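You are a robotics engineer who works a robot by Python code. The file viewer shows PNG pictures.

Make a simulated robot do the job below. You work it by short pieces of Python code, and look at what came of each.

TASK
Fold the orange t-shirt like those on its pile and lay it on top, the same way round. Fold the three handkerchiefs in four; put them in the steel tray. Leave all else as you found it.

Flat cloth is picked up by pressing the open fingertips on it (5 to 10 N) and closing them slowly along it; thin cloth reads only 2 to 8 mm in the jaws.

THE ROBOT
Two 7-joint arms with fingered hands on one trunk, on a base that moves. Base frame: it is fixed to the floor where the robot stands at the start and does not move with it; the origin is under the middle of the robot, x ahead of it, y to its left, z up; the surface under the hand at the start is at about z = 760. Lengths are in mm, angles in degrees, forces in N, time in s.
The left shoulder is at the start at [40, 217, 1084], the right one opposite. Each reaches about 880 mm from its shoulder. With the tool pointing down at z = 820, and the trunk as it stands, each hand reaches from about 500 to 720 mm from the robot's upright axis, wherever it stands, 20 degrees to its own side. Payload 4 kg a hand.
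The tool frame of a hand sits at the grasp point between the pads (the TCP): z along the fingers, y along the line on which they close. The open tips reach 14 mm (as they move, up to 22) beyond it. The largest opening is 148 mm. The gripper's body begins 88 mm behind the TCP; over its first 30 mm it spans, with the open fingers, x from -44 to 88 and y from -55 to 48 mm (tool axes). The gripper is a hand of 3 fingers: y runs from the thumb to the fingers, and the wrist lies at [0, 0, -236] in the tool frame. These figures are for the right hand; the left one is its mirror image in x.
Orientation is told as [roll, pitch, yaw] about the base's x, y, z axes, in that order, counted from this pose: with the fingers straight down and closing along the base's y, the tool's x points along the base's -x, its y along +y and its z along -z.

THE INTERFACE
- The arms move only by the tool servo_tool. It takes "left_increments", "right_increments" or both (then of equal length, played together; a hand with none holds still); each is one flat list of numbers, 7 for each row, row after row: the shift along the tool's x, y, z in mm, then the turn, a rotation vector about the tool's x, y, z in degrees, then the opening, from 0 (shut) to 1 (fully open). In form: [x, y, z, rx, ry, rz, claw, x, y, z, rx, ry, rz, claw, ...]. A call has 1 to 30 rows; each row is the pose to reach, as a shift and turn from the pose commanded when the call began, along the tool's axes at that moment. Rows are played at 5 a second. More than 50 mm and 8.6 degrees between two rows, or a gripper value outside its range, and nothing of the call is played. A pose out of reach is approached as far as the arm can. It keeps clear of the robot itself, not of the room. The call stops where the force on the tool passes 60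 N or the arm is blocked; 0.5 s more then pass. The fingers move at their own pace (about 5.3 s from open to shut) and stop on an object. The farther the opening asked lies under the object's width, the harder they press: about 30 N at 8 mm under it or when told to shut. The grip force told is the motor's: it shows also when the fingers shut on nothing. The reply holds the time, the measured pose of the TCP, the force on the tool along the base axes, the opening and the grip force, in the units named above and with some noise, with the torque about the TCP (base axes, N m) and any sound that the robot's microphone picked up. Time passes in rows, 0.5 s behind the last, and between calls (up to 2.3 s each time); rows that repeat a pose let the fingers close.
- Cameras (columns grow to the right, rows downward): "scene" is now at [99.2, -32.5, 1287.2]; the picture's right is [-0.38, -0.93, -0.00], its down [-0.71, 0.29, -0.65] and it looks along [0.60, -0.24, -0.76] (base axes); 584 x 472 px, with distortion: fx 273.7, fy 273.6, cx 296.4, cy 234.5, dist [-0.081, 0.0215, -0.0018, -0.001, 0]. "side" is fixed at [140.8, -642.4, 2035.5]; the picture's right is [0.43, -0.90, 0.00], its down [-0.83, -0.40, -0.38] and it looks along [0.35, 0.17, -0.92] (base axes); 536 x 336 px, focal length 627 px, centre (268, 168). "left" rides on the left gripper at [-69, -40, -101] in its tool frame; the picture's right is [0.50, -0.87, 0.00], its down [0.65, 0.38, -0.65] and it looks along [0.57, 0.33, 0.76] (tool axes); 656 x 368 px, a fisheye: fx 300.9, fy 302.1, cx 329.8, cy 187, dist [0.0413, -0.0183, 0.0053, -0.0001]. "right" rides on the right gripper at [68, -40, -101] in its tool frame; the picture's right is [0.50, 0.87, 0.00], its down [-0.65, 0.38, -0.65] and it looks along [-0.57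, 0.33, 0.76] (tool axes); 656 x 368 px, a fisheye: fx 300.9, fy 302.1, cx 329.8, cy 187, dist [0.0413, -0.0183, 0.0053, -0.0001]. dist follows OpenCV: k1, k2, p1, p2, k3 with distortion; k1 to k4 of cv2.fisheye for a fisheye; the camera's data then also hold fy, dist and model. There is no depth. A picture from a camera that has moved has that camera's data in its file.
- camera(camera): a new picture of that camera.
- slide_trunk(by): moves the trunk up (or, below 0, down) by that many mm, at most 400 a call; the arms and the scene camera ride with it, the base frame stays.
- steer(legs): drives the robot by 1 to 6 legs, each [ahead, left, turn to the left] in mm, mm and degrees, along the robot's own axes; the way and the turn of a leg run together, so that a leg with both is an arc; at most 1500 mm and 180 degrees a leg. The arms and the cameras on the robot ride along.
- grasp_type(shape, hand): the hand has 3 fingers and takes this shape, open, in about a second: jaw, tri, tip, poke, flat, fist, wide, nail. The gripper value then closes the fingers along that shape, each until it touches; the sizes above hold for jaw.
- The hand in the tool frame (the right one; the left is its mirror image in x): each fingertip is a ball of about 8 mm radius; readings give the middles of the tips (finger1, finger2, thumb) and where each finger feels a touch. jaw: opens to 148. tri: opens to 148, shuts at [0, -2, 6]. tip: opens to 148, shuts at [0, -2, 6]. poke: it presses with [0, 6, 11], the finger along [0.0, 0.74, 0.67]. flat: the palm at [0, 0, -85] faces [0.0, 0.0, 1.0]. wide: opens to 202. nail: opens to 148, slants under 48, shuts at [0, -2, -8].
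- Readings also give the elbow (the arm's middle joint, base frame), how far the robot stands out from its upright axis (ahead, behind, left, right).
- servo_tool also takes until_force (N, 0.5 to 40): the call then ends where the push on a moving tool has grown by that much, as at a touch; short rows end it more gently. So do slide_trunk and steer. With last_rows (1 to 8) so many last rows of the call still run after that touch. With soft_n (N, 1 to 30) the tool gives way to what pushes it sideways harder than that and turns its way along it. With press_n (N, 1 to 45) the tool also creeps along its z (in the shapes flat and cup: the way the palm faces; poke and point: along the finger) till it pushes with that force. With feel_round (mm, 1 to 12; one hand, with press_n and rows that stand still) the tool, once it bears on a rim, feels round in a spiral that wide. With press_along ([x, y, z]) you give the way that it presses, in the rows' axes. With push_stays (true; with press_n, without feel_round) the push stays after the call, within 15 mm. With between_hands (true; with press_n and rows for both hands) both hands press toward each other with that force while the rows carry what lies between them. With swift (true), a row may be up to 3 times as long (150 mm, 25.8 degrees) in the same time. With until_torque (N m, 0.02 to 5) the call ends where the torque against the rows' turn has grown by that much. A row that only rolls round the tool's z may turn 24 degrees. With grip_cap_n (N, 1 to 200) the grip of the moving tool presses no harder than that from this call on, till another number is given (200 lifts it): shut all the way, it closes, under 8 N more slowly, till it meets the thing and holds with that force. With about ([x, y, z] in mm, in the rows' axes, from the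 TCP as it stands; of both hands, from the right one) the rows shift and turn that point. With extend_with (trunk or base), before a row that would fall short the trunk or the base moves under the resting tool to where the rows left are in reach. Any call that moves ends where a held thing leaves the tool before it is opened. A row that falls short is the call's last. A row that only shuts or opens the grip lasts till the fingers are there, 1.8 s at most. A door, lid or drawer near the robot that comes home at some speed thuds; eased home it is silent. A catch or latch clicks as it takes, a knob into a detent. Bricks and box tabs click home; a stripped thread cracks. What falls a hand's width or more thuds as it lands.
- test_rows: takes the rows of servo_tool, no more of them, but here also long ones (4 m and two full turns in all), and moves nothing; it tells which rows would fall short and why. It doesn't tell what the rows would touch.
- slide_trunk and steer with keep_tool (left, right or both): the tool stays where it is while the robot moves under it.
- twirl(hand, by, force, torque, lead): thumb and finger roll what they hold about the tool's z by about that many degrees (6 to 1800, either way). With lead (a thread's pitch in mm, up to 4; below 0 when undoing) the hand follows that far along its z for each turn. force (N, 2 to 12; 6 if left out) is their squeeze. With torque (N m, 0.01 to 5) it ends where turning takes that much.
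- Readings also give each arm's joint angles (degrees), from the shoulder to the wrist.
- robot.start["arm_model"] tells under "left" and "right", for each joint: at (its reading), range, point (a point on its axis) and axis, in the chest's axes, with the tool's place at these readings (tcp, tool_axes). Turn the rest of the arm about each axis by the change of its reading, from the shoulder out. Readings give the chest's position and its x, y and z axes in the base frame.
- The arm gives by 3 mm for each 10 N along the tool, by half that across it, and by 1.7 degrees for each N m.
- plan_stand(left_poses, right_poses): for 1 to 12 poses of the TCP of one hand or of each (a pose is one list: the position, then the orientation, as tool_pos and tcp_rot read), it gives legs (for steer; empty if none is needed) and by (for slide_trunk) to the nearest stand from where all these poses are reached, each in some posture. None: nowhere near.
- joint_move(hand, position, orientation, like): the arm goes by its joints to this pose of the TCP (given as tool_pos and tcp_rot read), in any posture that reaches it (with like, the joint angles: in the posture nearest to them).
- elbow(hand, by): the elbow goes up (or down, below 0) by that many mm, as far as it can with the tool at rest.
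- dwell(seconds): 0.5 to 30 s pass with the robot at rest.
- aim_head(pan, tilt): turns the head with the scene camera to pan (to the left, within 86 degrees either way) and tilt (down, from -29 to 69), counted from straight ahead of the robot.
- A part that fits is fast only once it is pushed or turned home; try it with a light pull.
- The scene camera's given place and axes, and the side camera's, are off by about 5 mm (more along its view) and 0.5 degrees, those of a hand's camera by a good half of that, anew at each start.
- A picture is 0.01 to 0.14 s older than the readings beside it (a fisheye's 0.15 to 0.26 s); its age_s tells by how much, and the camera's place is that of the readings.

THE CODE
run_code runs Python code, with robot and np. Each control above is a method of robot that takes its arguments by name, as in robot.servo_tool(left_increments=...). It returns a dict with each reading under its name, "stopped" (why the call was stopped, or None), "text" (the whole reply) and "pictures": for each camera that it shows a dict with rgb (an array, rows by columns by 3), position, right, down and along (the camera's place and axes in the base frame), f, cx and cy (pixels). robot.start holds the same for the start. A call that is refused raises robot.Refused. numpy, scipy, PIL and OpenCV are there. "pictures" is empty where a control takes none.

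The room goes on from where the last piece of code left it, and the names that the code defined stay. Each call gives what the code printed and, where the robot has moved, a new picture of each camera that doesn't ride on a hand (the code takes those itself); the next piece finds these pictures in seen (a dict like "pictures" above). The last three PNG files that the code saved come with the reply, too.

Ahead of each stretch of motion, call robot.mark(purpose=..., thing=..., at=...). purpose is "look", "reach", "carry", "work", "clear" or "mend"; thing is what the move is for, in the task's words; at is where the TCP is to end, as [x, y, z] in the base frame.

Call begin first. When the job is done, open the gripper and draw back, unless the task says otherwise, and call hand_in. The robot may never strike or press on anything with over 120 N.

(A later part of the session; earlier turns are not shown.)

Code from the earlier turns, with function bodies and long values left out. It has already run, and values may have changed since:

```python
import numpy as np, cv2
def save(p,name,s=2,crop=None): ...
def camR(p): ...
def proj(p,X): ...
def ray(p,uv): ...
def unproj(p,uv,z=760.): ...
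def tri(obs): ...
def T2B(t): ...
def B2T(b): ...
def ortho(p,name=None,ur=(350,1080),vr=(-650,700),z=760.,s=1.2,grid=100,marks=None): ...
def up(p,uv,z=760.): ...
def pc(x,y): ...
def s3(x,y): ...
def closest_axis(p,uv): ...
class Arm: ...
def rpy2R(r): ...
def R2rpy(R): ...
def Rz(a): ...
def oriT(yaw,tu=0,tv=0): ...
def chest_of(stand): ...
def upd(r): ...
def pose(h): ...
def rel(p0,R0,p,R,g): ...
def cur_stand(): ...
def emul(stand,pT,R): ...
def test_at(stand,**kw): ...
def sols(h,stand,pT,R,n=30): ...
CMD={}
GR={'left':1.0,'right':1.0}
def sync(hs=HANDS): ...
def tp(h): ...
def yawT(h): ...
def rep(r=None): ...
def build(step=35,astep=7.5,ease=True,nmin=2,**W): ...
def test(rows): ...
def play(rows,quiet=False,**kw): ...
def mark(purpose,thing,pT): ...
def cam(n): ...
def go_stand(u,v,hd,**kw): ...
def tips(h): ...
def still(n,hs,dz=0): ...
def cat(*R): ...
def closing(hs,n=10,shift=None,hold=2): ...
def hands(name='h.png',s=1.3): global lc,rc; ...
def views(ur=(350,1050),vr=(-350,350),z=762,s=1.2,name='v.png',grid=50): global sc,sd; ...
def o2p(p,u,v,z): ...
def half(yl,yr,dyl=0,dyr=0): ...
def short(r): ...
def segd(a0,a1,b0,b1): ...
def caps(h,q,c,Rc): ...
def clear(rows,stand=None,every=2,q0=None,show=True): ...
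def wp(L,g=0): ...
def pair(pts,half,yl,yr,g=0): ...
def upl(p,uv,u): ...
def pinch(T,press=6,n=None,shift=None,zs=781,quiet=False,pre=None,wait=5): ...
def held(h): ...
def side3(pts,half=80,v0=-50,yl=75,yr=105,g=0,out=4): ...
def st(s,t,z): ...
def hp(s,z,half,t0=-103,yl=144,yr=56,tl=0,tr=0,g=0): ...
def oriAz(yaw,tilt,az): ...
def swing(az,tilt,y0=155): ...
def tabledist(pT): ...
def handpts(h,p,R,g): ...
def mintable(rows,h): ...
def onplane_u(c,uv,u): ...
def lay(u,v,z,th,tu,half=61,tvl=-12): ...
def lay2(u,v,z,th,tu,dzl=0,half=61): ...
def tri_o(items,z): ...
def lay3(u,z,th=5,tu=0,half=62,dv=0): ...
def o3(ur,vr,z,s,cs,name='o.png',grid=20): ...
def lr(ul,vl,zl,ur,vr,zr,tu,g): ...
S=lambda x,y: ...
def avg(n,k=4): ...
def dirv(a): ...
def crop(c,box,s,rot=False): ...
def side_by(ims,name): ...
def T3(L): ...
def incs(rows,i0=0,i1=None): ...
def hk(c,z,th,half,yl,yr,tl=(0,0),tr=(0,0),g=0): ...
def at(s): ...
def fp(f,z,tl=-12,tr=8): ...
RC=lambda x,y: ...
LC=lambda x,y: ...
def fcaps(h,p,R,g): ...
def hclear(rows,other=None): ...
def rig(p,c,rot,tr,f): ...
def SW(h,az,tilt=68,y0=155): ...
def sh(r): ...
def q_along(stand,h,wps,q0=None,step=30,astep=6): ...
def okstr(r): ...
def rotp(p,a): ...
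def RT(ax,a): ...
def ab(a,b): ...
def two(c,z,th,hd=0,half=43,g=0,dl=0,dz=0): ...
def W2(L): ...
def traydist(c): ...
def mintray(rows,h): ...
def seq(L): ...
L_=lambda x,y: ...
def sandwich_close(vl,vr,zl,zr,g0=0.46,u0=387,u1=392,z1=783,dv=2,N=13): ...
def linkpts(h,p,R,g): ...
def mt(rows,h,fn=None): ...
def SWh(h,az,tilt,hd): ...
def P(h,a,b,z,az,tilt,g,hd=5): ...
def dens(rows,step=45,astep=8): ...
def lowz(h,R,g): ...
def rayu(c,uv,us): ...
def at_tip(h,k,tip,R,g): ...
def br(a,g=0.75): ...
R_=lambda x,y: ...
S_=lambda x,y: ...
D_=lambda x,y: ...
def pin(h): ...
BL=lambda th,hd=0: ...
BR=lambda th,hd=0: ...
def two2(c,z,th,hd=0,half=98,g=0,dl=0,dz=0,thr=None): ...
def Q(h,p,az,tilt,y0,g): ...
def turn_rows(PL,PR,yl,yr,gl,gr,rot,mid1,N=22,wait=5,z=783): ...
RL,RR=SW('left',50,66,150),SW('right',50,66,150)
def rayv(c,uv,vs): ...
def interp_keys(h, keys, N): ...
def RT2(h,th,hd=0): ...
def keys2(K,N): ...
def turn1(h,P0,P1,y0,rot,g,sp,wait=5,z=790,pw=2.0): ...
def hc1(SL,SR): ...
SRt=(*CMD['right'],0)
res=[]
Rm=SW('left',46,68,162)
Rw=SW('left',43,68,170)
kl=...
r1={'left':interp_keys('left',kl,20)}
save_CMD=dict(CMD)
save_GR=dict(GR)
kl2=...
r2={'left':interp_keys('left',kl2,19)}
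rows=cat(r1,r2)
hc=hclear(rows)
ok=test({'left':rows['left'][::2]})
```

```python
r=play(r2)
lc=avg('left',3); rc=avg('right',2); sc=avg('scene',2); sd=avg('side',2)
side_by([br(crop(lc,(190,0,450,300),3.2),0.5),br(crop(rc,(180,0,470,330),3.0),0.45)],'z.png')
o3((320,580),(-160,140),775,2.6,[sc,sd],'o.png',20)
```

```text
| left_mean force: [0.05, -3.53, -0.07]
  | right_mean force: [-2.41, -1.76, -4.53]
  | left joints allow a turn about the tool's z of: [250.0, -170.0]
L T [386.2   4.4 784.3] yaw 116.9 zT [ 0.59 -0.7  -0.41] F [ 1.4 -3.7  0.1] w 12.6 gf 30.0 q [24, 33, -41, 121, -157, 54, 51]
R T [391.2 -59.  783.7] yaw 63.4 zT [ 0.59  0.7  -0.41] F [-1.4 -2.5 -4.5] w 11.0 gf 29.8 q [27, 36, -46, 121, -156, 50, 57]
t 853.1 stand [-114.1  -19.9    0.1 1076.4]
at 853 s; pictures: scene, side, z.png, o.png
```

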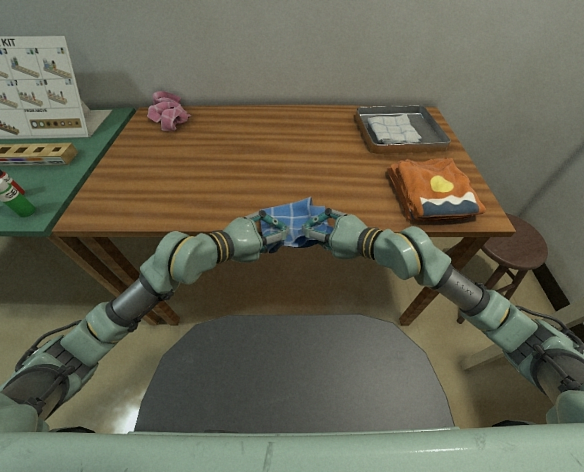

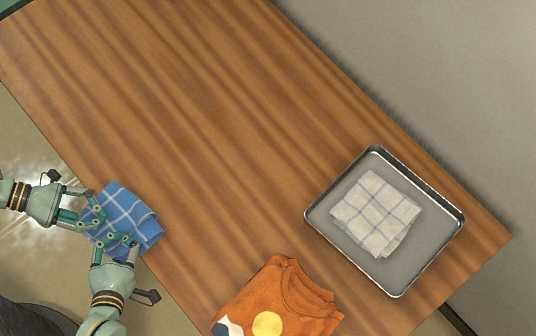

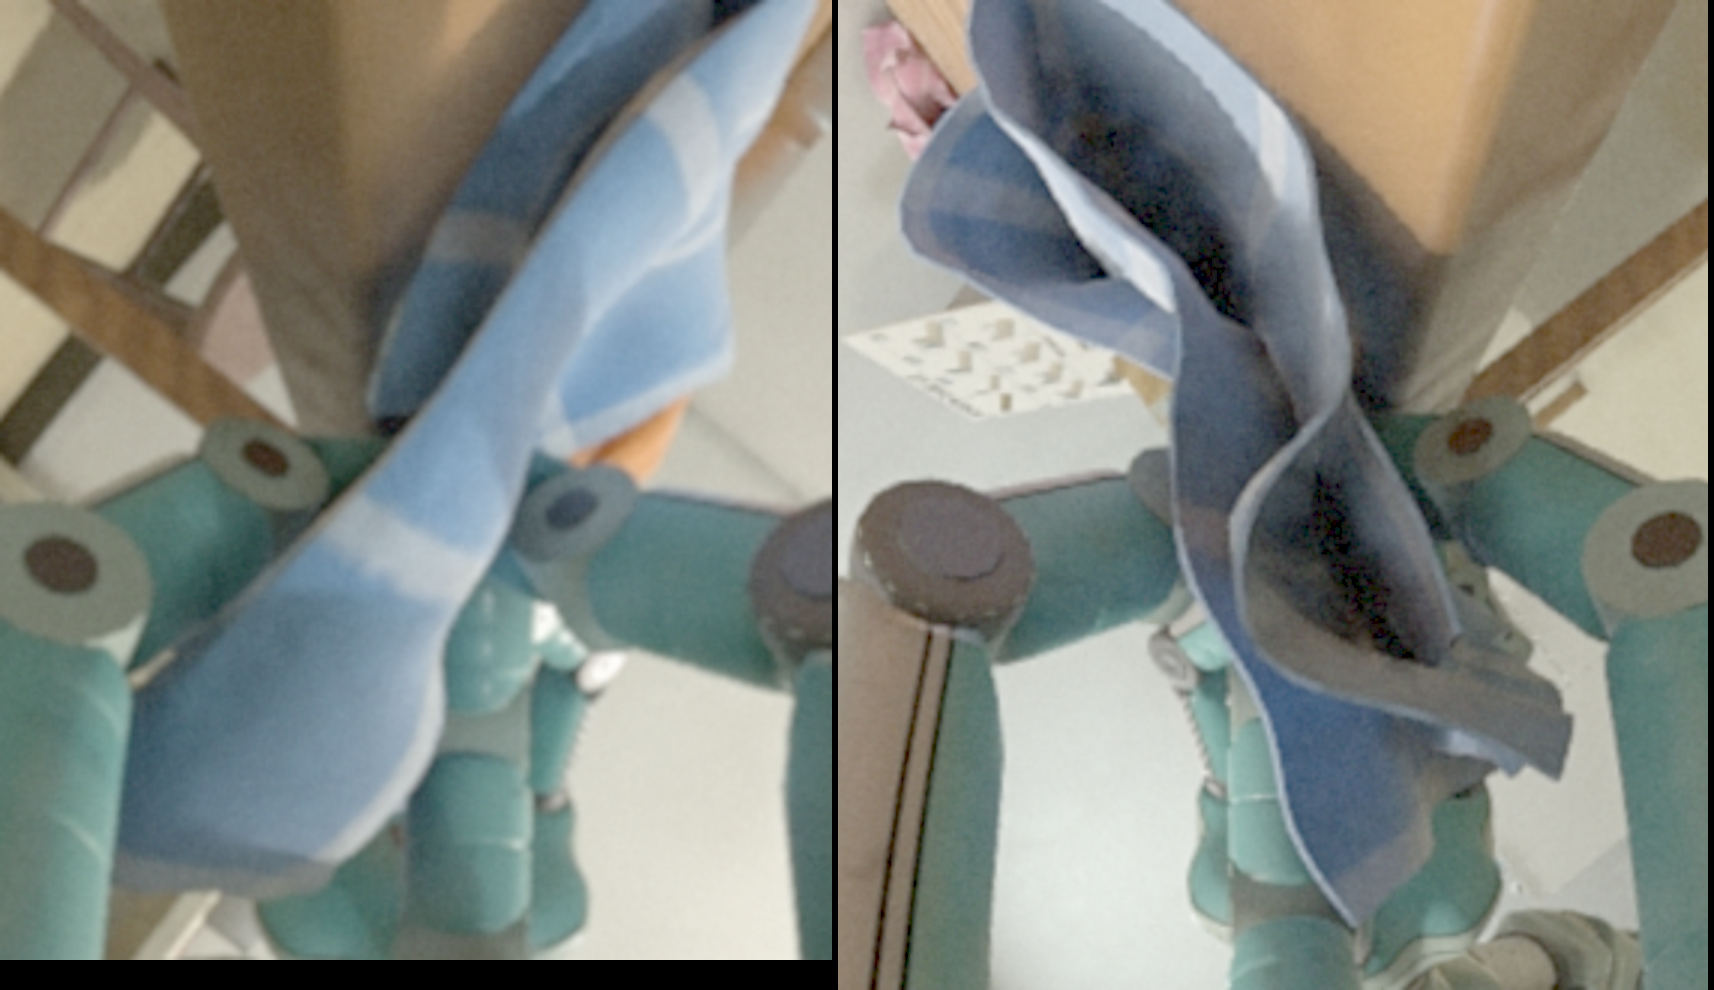

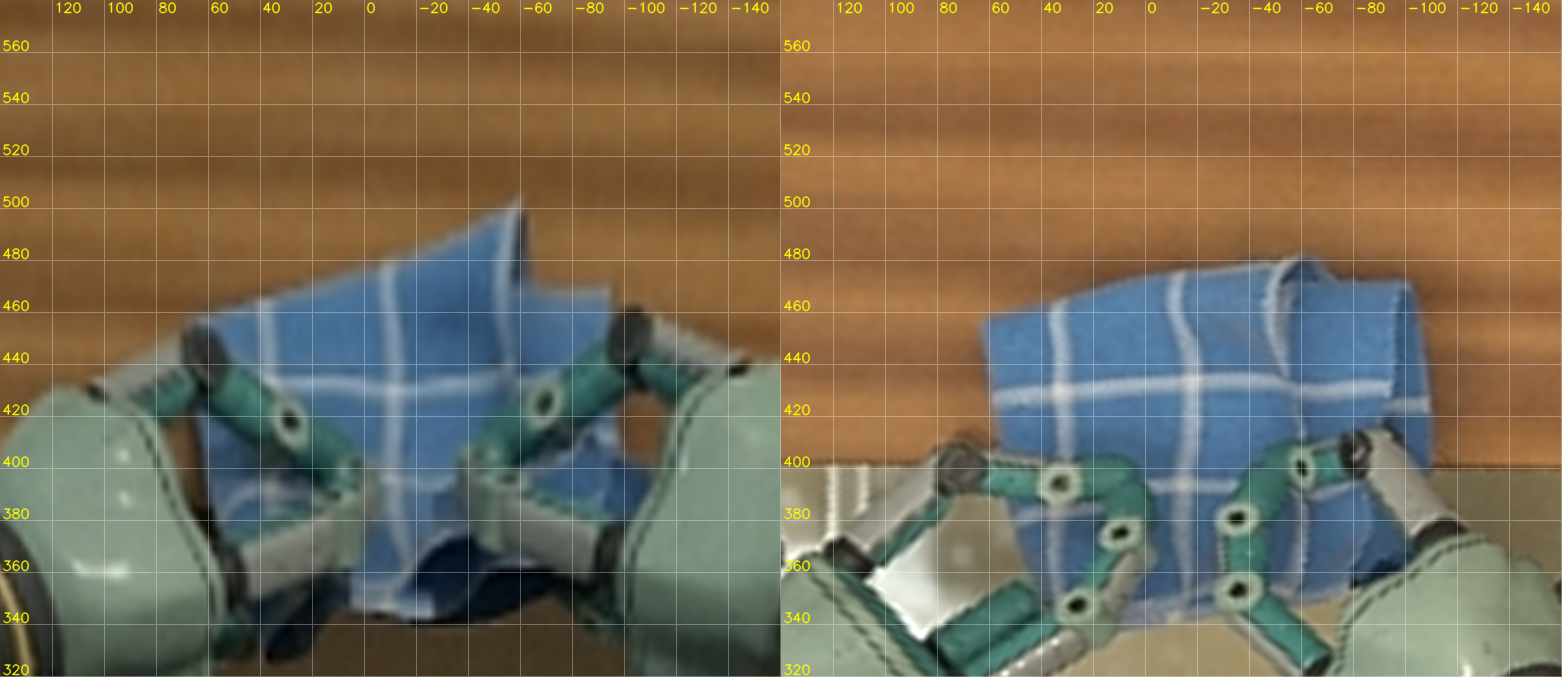

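```python
sync(); GR['left']=GR['right']=0
DL=-2.5; HALF=31.2
rows=build(step=18,astep=5,**W2([two((390,-27),812,0,0,HALF,0,DL),two((410,-25),880,-3,0,HALF,0,DL),two((450,-22),935,-4,0,HALF,0,DL)]))
print(len(rows['left'])); clear(rows)
if test(rows):
    mark('carry','blue handkerchief',[705,-355,935])
    r=play(rows,quiet=True); rep(r)
    if not r['stopped']:
        go_stand(141,-385,0)
        lc=avg('left',2); rc=avg('right',2); sc=avg('scene',2); sd=avg('side',2)
        save(br(np.hstack([lc['rgb'],rc['rgb']]),0.65),'h.png',1.5)
        side_by([br(crop(sc,(200,90,400,260),4.5)),br(crop(sd,(260,130,480,320),4))],'z.png')
```

```text
12
clearance (17, 2, 'palm', 'palm') ik err 0.1 {'left': [46, 31, -39, 120, -150, 69, 51], 'right': [49, 34, -44, 119, -148, 64, 56]}
test 12 rows: every row is in reach
  | left joints allow a turn about the tool's z of: [280.0, -150.0]
  | right joints allow a turn about the tool's z of: [150.0, -280.0]
L T [447.4   9.4 934.8] yaw 117.7 zT [ 0.61 -0.7  -0.37] F [ 0.9 -3.5  0. ] w 12.6 gf 29.7 q [46, 32, -38, 121, -150, 70, 51]
R T [452.8 -53.9 935.2] yaw 62.1 zT [ 0.61  0.7  -0.36] F [-1.2 -2.4 -4.4] w 11.0 gf 29.9 q [49, 34, -43, 120, -149, 65, 56]
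t 855.9 stand [-114.1  -19.9    0.1 1077.2]
L T [ 703.2 -363.7  934.5] yaw 117.4 zT [ 0.61 -0.7  -0.37] F [ 1.2 -3.1  0.3] w 12.6 gf 29.2 q [46, 32, -38, 121, -150, 70, 51]
R T [ 708.4 -426.8  935.1] yaw 61.7 zT [ 0.62  0.7  -0.36] F [-1.2 -2.8 -4.4] w 11.0 gf 29.7 q [49, 34, -43, 120, -149, 65, 56]
t 859.1 stand [ 144.2 -393.2   -0.1 1077.2]
at 859 s; pictures: scene, side, h.png, z.png
```

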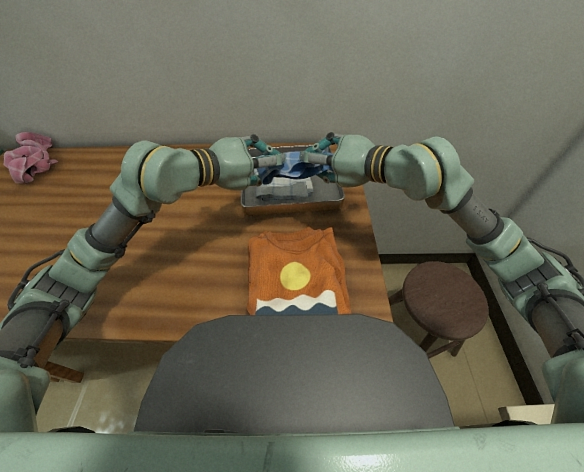

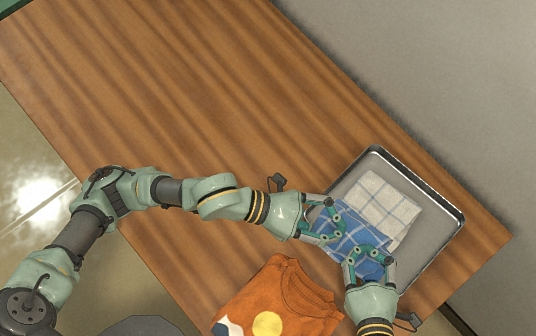

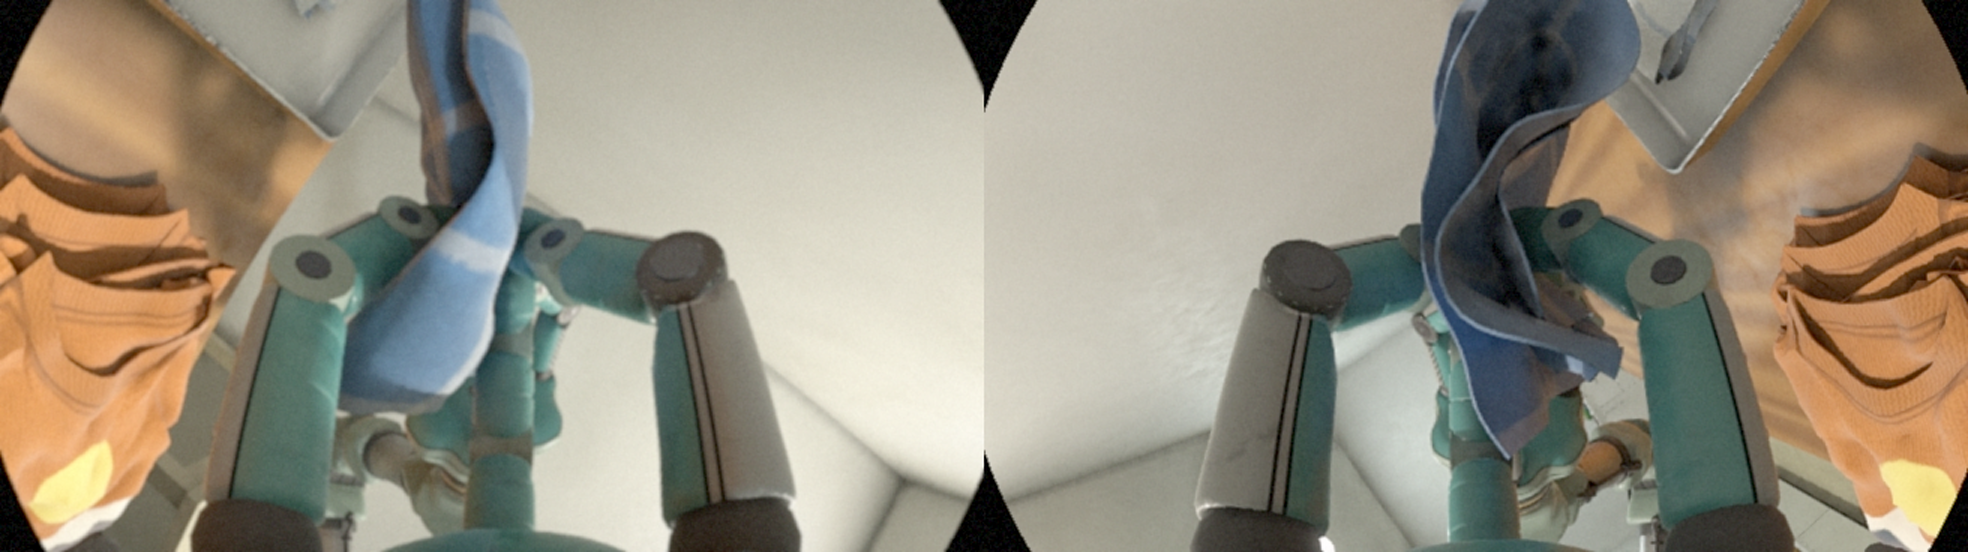

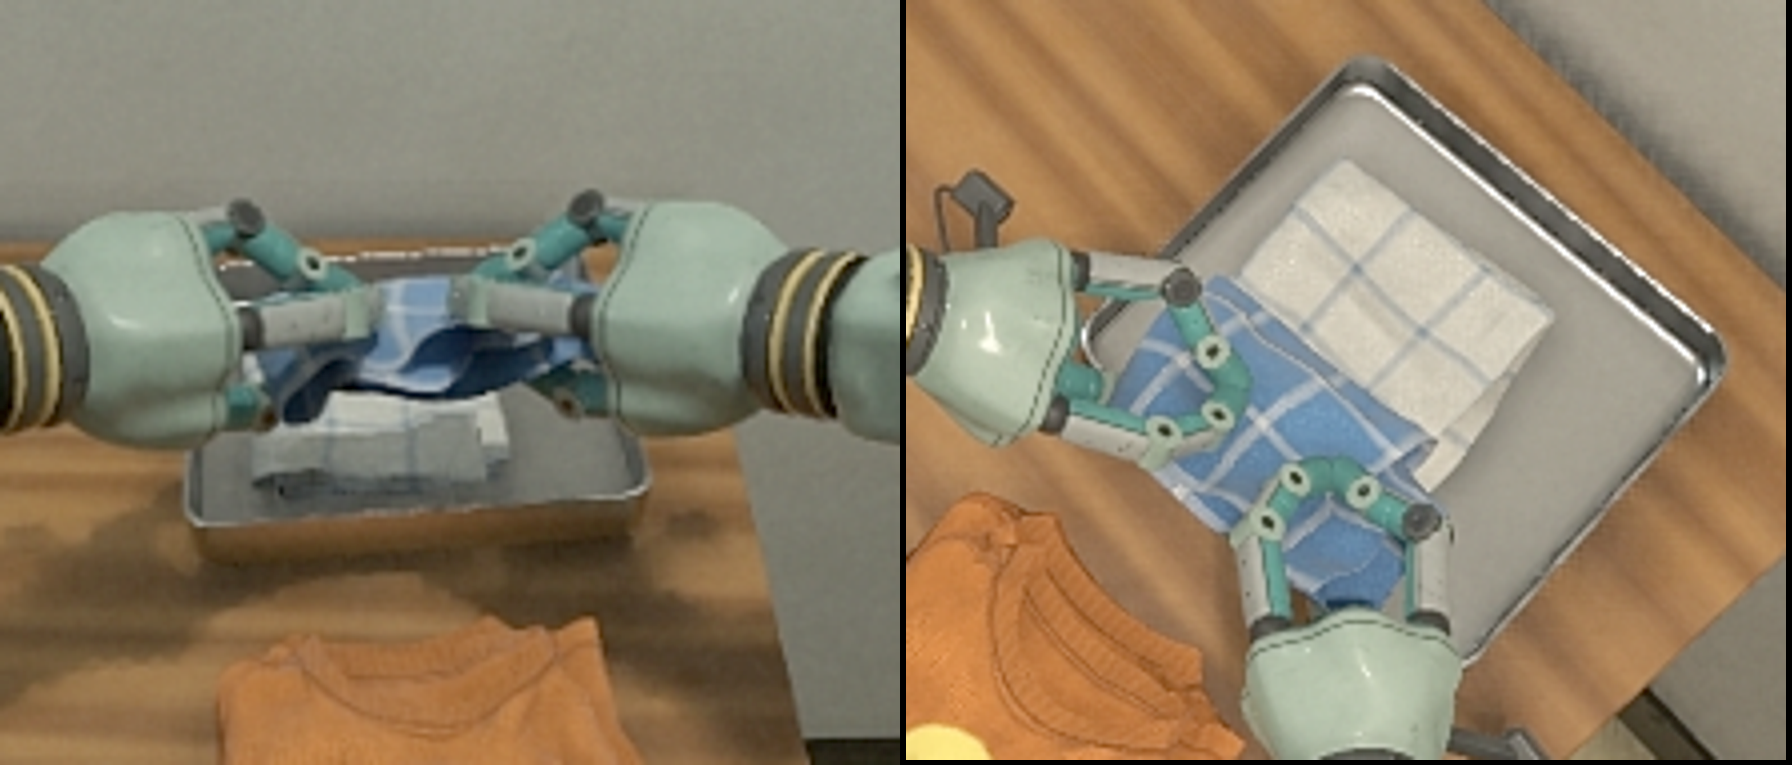

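```python
sync(); GR['left']=GR['right']=0
for uv in ((1635,40),(1460,10)):
    print(rayv(rc,(np.array(uv)-[984,0])/1.5,(-475,-460,-440)))
for nm,uv in (('far-left',(1213,276)),('far top',(1437,440)),('far right',(1452,520))):
    px=np.array([260+(uv[0]-906)/4,130+uv[1]/4]); print(nm,[B2T(up(sd,px,z)[0]).round(0).tolist() for z in (870,890,910)])
def twoab(a,b,z,th,hd=0,half=HALF,g=0): return two(ab(a,b),z,th,hd,half,g,DL)
for th in (0,8,14,20,28):
    for z in (808,814,820):
        x=twoab(-12,-8,z,th); rows=seq([x]); print(th,z,mt(rows,'left'),mt(rows,'right'),linkpts('left',*rows['left'][0])['t1'][0].round(0))
```

```text
[[722.0, -475.0, 884.0], [728.0, -460.0, 874.0], [736.0, -440.0, 861.0]]
[[748.0, -475.0, 910.0], [759.0, -460.0, 905.0], [773.0, -440.0, 898.0]]
far-left [[820.0, 26.0, 870.0], [816.0, 20.0, 890.0], [812.0, 13.0, 910.0]]
far top [[895.0, -85.0, 870.0], [889.0, -89.0, 890.0], [885.0, -94.0, 910.0]]
far right [[888.0, -124.0, 870.0], [882.0, -128.0, 890.0], [877.0, -131.0, 910.0]]
0 808 body:9 body:7 [ 826. -363.  798.]
0 814 body:15 body:13 [ 826. -363.  804.]
0 820 body:20 body:19 [ 826. -363.  810.]
8 808 body:17 body:15 [ 824. -363.  798.]
8 814 cam:22 body:21 [ 824. -363.  804.]
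8 820 cam:26 body:27 [ 824. -363.  810.]
14 808 cam:19 body:20 [ 823. -363.  798.]
14 814 cam:23 body:26 [ 823. -363.  804.]
14 820 cam:28 body:32 [ 823. -363.  810.]
20 808 cam:20 body:25 [ 822. -363.  798.]
20 814 cam:24 body:31 [ 822. -363.  804.]
20 820 cam:29 body:37 [ 822. -363.  810.]
28 808 cam:21 t1:29 [ 821. -363.  799.]
28 814 cam:26 t1:35 [ 821. -363.  805.]
28 820 cam:30 cam:39 [ 821. -363.  811.]
at 859 s; pictures: none, as the robot has not moved
```

```python
L=[twoab(-40,-8,915,-4),twoab(28,-8,872,-4),twoab(30,-8,846,-2),twoab(10,-8,824,3),twoab(-16,-8,808,8)]
rows=build(step=16,astep=5,**W2(L))
print(len(rows['left'])); clear(rows); print(mt(rows,'left')); print(mt(rows,'right'))
if test(rows):
    mark('carry','blue handkerchief',list(ab(-16,23))+[808])
    r=play(rows)
    lc=avg('left',2); rc=avg('right',2); sc=avg('scene',2); sd=avg('side',2)
    save(br(np.hstack([lc['rgb'],rc['rgb']]),0.65),'h.png',1.5)
    side_by([br(crop(sc,(200,90,400,260),4.5)),br(crop(sd,(260,130,480,320),4))],'z.png')
```

```text
19
clearance (17, 6, 'palm', 'palm') ik err 0.3 {'left': [49, 22, -43, 79, -127, 56, 28], 'right': [52, 23, -49, 77, -122, 51, 29]}
k1:119 k1:114 k1:109 k1:105 k1:102 k1:100 k1:100 k1:101 k1:96 k1:89 p1:81 body:71 body:59 body:45 body:35 body:28 body:22 body:18 body:17
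d1:121 k1:117 k1:111 k1:105 k1:101 k1:98 k1:97 k1:96 k1:90 k1:83 k1:76 k1:67 p1:57 body:44 body:34 body:26 body:20 body:16 body:15
test 19 rows: every row is in reach
  | left joints allow a turn about the tool's z of: [220.0, -180.0]
  | right joints allow a turn about the tool's z of: [180.0, -210.0]
L T [ 820.3 -361.2  808.3] yaw 115.4 zT [ 0.53 -0.7  -0.48] F [ 1.5 -1.5  0.1] w 12.6 gf 30.0 q [49, 22, -42, 81, -128, 57, 28]
R T [ 825.4 -423.1  808.5] yaw 64.6 zT [ 0.53  0.7  -0.48] F [-1.  -3.5 -3.8] w 11.0 gf 29.8 q [52, 23, -48, 79, -124, 52, 31]
t 863.3 stand [ 144.2 -393.3   -0.1 1077.2]
at 863 s; pictures: scene, side, h.png, z.png
```

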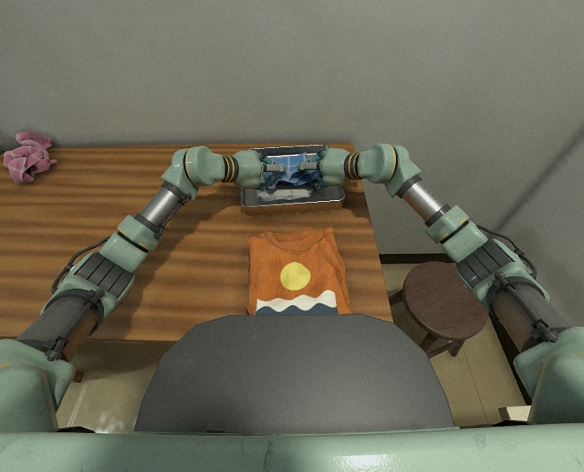

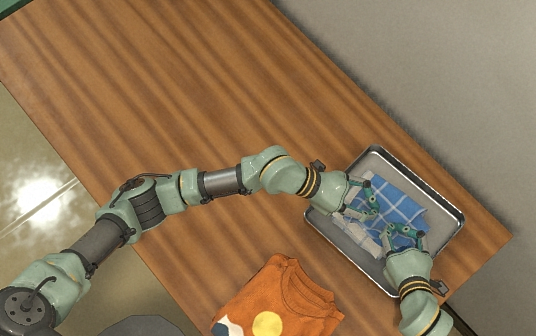

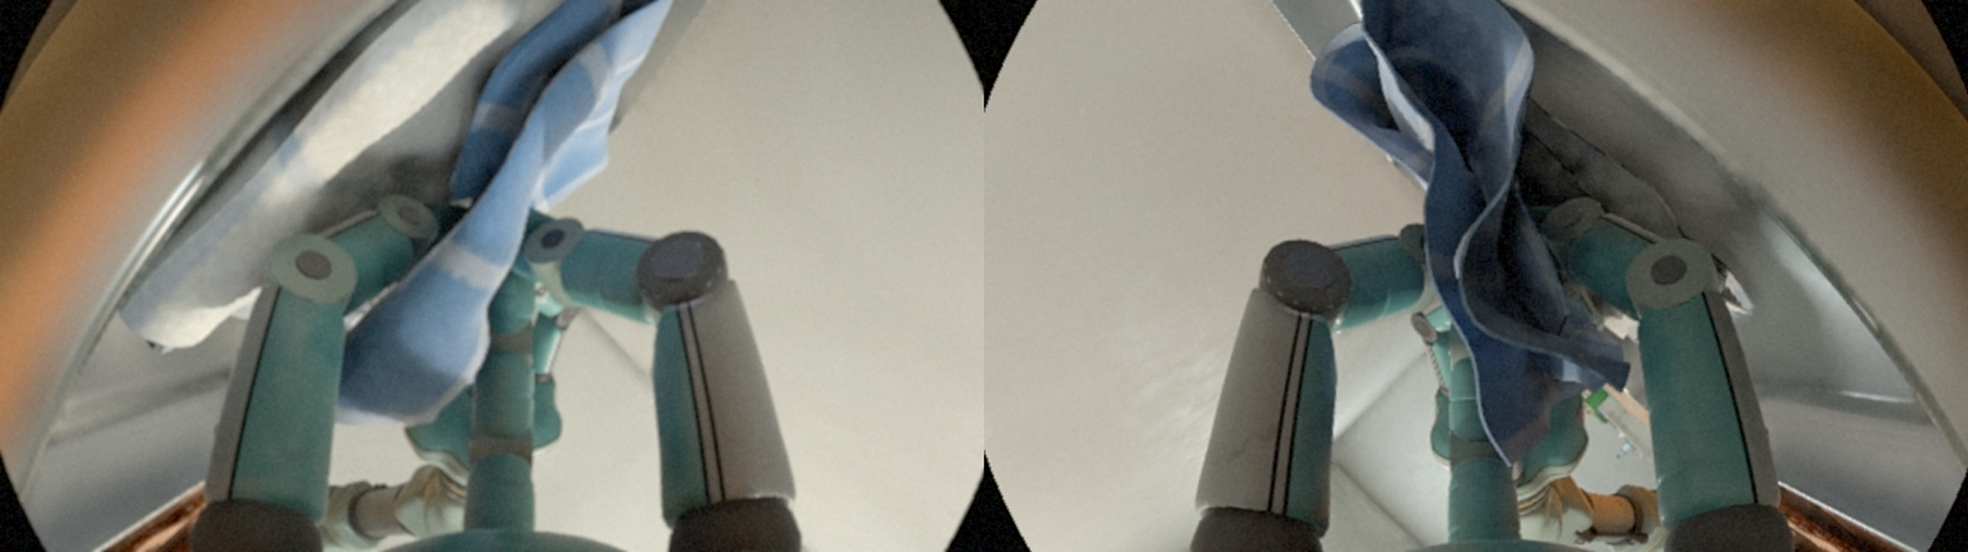

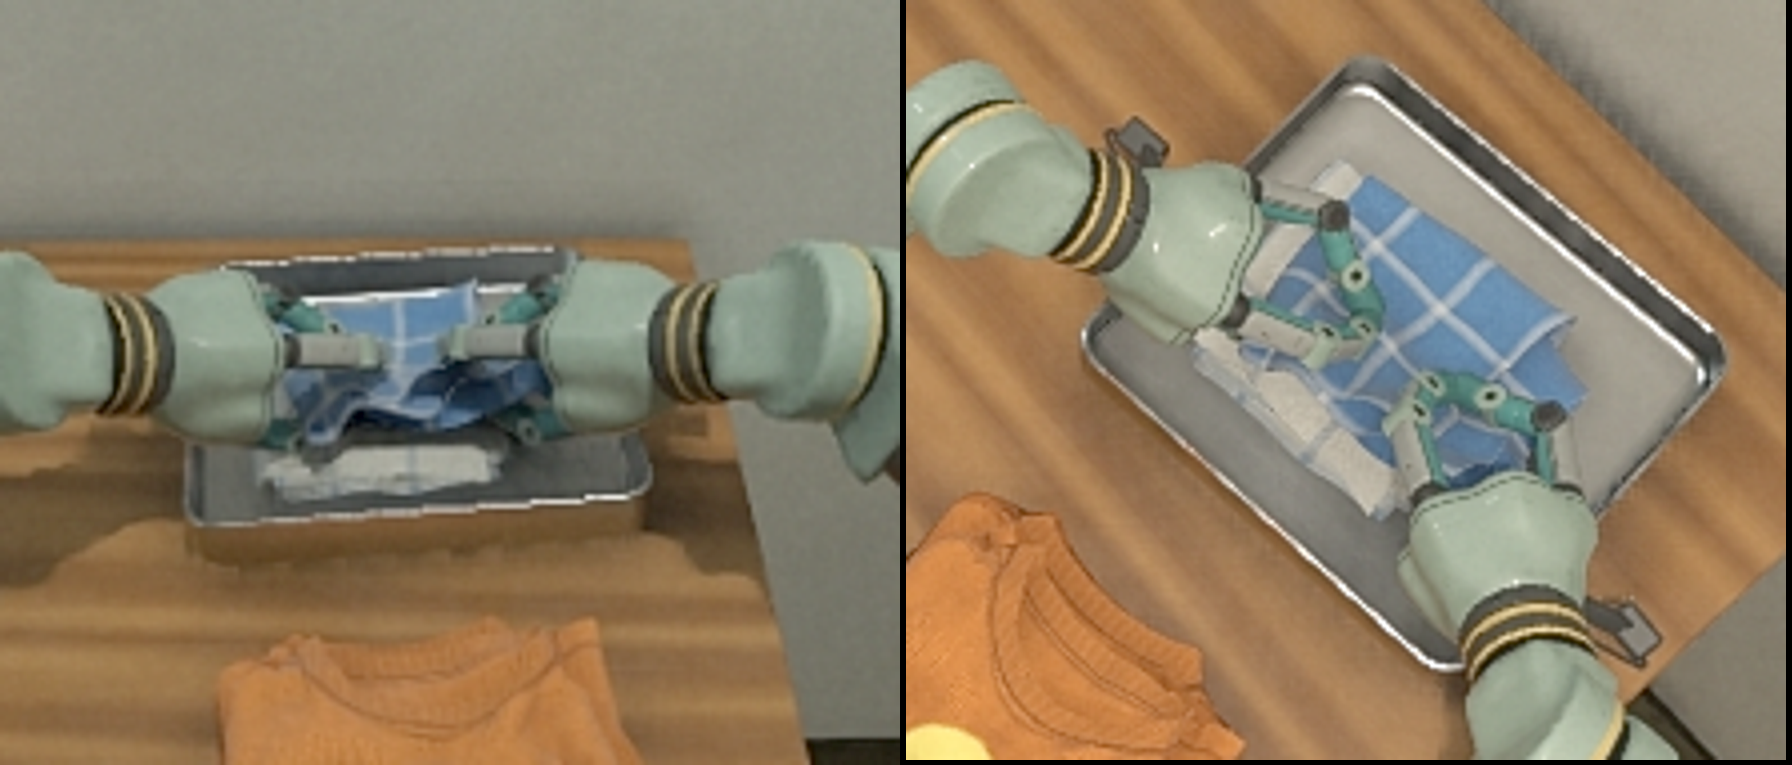

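```python
sync(); GR['left']=GR['right']=0
def tipkey(a,b,zt,th,half,g):
    # place so that the lower fingertips are at (a, b+-half, zt)
    out=[]
    for h,s in (('left',1),('right',-1)):
        R=RT2(h,th); t=np.array(list(ab(a,b))+[zt])+np.array([s*DL,s*half,0]); out.append((list(at_tip(h,'t1',t,R,g)),R,g))
    return tuple(out)
K=[(3,tipkey(-16,-8,795,12,32,0.11)),(6,tipkey(-20,-8,793,17,37,0.22)),(9,tipkey(-42,-8,794,24,43,0.26)),(12,tipkey(-68,-8,798,29,50,0.26)),(15,tipkey(-90,-8,806,32,58,0.26)),(17,tipkey(-104,-8,826,32,66,0.26)),(20,tipkey(-112,-8,880,32,85,0.3))]
rows=keys2(K,20)
hc=hclear(rows); clear(rows); print(mt(rows,'left')); print(mt(rows,'right'))
print([linkpts('left',*rows['left'][i])['t0'][0].round(0).tolist() for i in (2,5,8,11,14)])
if test(rows) and hc>=2:
    mark('clear','blue handkerchief',list(B2T(rows['left'][-1][0])))
    r=play(rows)
    lc=avg('left',2); rc=avg('right',2); sc=avg('scene',2); sd=avg('side',2)
    save(br(np.hstack([lc['rgb'],rc['rgb']]),0.65),'h.png',1.5)
    side_by([br(crop(sc,(200,90,400,260),4.5)),br(crop(sd,(260,130,480,320),4))],'z.png')
```

```text
hand clearance (5, 5, 2, 4)
clearance (17, 0, 'palm', 'palm') ik err 0.5 {'left': [61, 32, -44, 92, -122, 86, 45], 'right': [64, 35, -49, 89, -115, 81, 44]}
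cam:19 cam:20 cam:21 d1:22 d1:22 d1:22 t1:23 t1:24 t1:24 t1:25 k1:23 k1:18 k1:18 d1:18 d1:15 d1:22 t1:30 t1:46 t1:64 t1:81
body:18 body:20 body:22 d1:22 d1:22 d1:22 t1:23 t1:24 t1:24 k1:19 k1:15 k1:13 k1:15 d1:13 d1:12 d1:21 t1:28 t1:45 t1:63 t1:81
[[842.0, -359.0, 813.0], [851.0, -354.0, 817.0], [836.0, -349.0, 816.0], [812.0, -344.0, 817.0], [791.0, -338.0, 822.0]]
test 20 rows: every row is in reach
  | left joints allow a turn about the tool's z of: [220.0, -150.0]
  | right joints allow a turn about the tool's z of: [160.0, -220.0]
L T [ 744.  -320.7  903.5] yaw 113.6 zT [ 0.28 -0.7  -0.66] F [ 0.7 -0.7 -1.5] w 43.6 gf 0.0 q [62, 33, -45, 93, -122, 85, 46]
R T [ 749.2 -481.   903.2] yaw 66.3 zT [ 0.28  0.7  -0.66] F [-1.2 -2.7 -4.3] w 43.0 gf 0.0 q [65, 35, -50, 91, -115, 81, 45]
t 867.9 stand [ 144.2 -393.3   -0.1 1077.2]
at 868 s; pictures: scene, side, h.png, z.png
```

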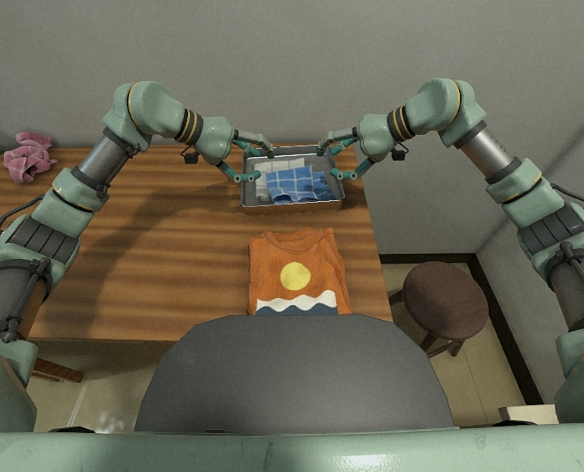

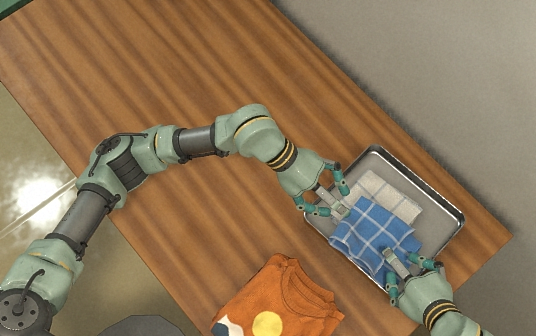

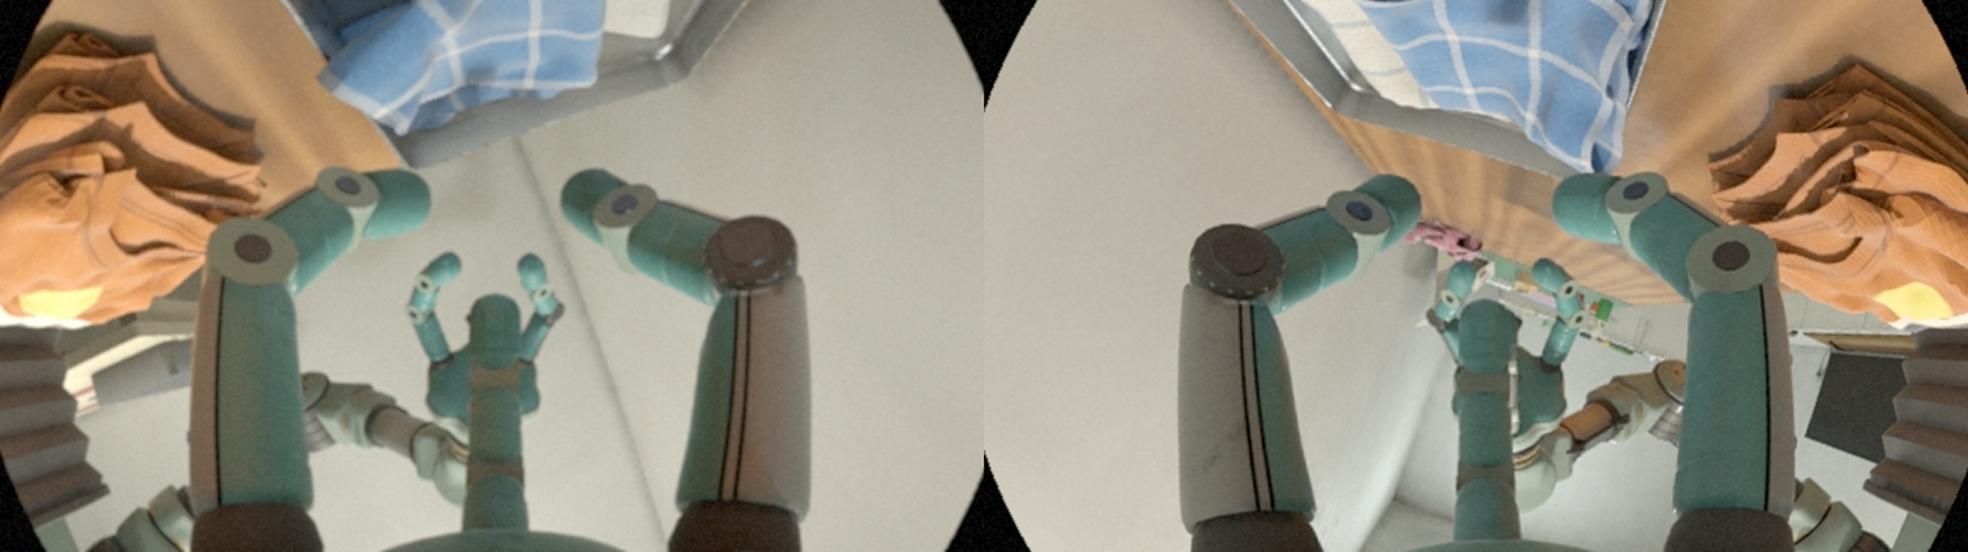

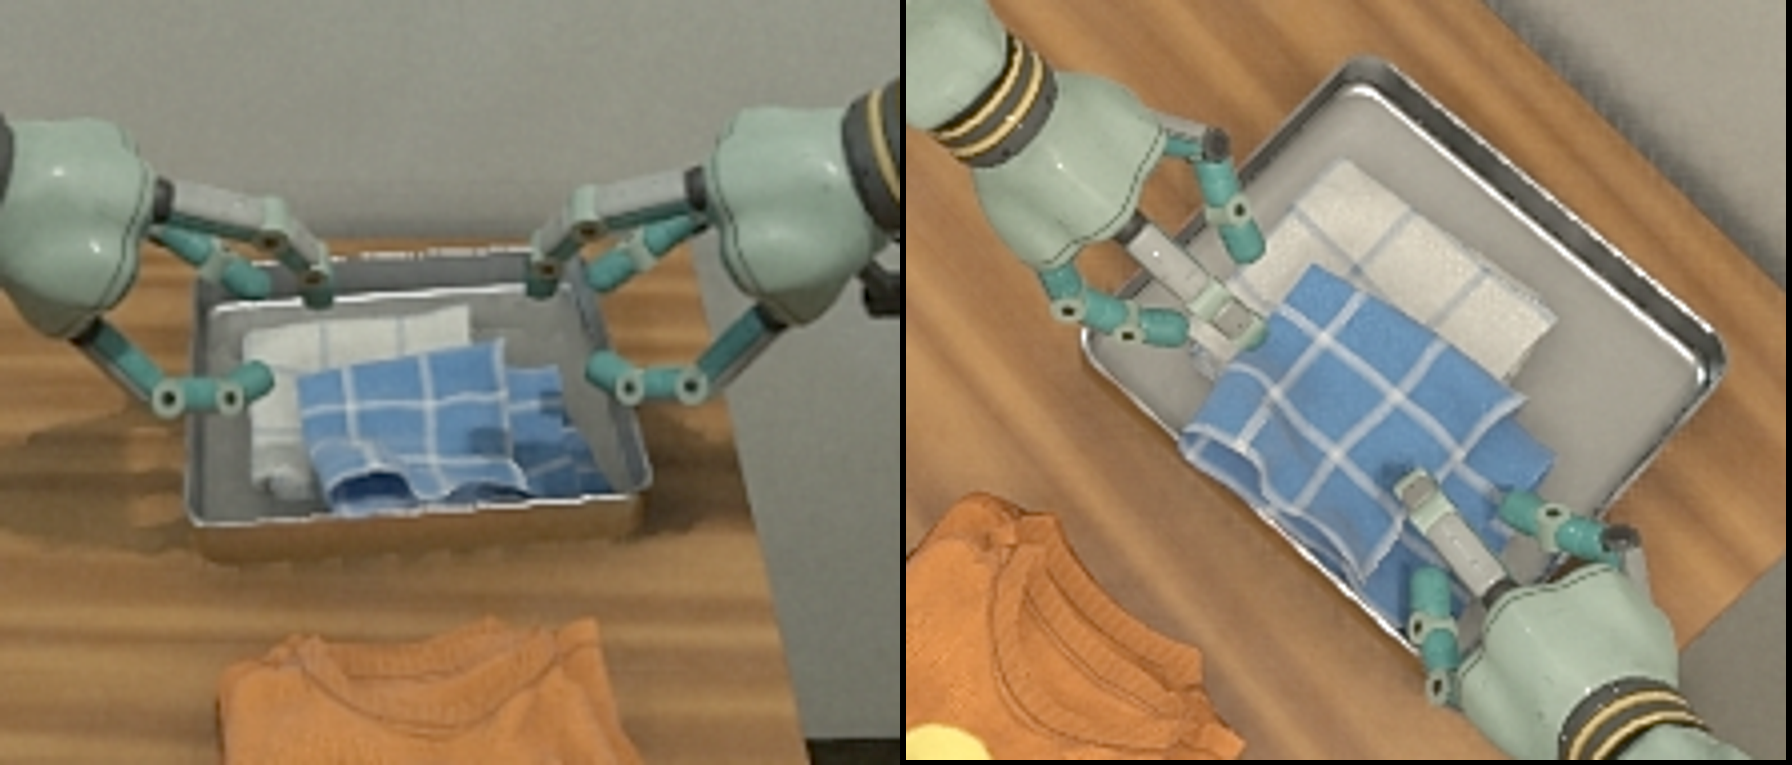

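```python
sc=avg('scene',5); sd=avg('side',5)
o3((690,970),(-540,-240),782,2.9,[sc,sd],'o.png',20)
side_by([br(crop(lc,(180,0,480,120),3.2),0.6),br(crop(rc,(200,0,480,130),3.2),0.6)],'z.png')
```

```text
at 868 s; pictures: o.png, z.png
```

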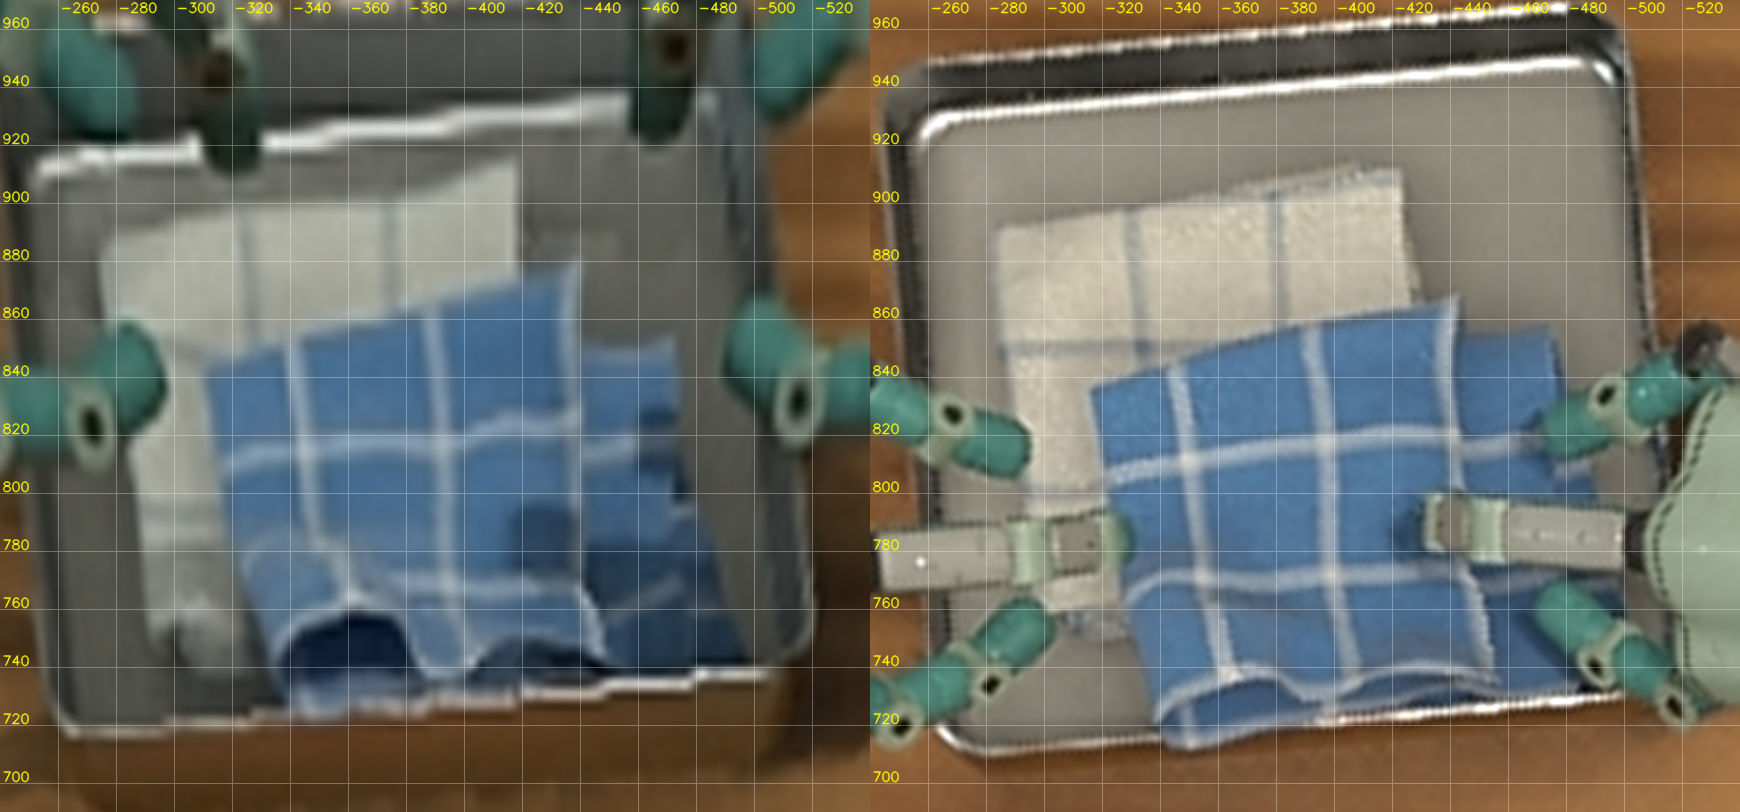

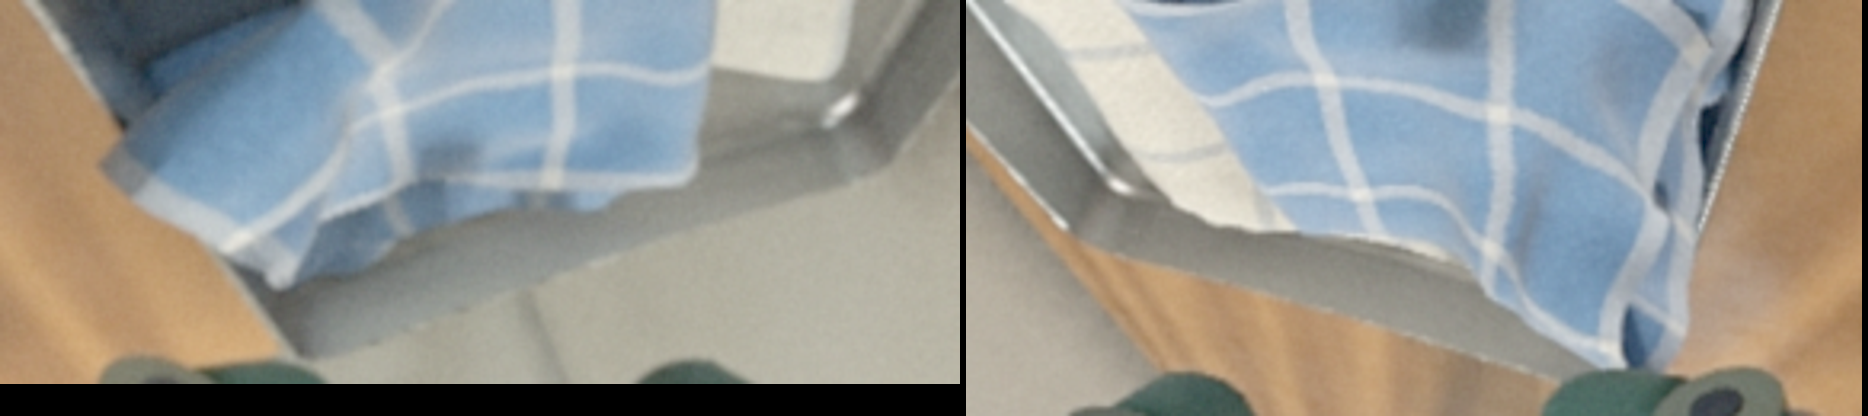

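```python
sync(); GR['left']=GR['right']=0.3
def two_tip(mid,zt,az,tilt,g):
    R=oriAz(az-30,tilt,az); L=linkpts('right',T2B(np.zeros(3)),R,g); m=(L['t0'][0]+L['t1'][0])/2
    return (list(np.array([mid[0],mid[1],zt])-m),R,g)
g_=0.40
A1=two_tip((795,-460),830,96,34,g_); A2=two_tip((803,-457),792,97,30,g_); A3=two_tip((803,-457),772,97,30,g_); A4=two_tip((838,-449),772,91,30,g_)
app=build(step=18,right=[A1,A2])
for A in (A2,A3,A4):
    L=linkpts('right',T2B(np.array(A[0])),A[1],A[2]); print({k:L[k][0].round(0).tolist() for k in ('t0','t1','t2','cam')}, mt({'right':[(T2B(np.array(A[0])),A[1],A[2])]},'right'))
allr=build(step=18,right=[A1,A2,A3,A4]); hclear(allr); clear(allr); test(allr)
import inspect
print([ (k,round(traydist(c)-r_)) for k,(c,r_) in linkpts('right',T2B(np.array(A3[0])),A3[1],A3[2]).items()])
```

```text
{'t0': [835.0, -453.0, 792.0], 't1': [771.0, -461.0, 792.0], 't2': [797.0, -409.0, 820.0], 'cam': [817.0, -566.0, 857.0]} t0:22
{'t0': [835.0, -453.0, 772.0], 't1': [771.0, -461.0, 772.0], 't2': [797.0, -409.0, 800.0], 'cam': [817.0, -566.0, 837.0]} t0:2
{'t0': [871.0, -448.0, 772.0], 't1': [805.0, -450.0, 772.0], 't2': [837.0, -400.0, 800.0], 'cam': [840.0, -558.0, 837.0]} t0:2
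hand clearance (65, 4, 2, 5)
clearance (96, 4, 'palm', 'palm') ik err 18.8 {'left': [62, 33, -45, 93, -122, 85, 46], 'right': [83, 3, -91, 18, -86, 89, 12]}
test 12 rows: right hand would fall short: row 11, 12 (row 11: the arm is stretched; short by 18.0 mm and 2.0 degrees; no clear posture reaches the last pose from here; it does with the base 100.0 mm ahead and 0.0 to the left; it does with the tool turned by [-22.0, -15.0, -13.0] degrees about the base axes; with extend_with the robot looks for a place from which the rows are in reach)
[('t0', 2), ('d0', 15), ('k0', 18), ('p0', 30), ('q0', 46), ('t1', 2), ('d1', 15), ('k1', 15), ('p1', 29), ('q1', 46), ('t2', 30), ('d2', 51), ('k2', 84), ('p2', 95), ('q2', 97), ('cam', 50), ('body', 33)]
at 868 s; pictures: scene, side
```

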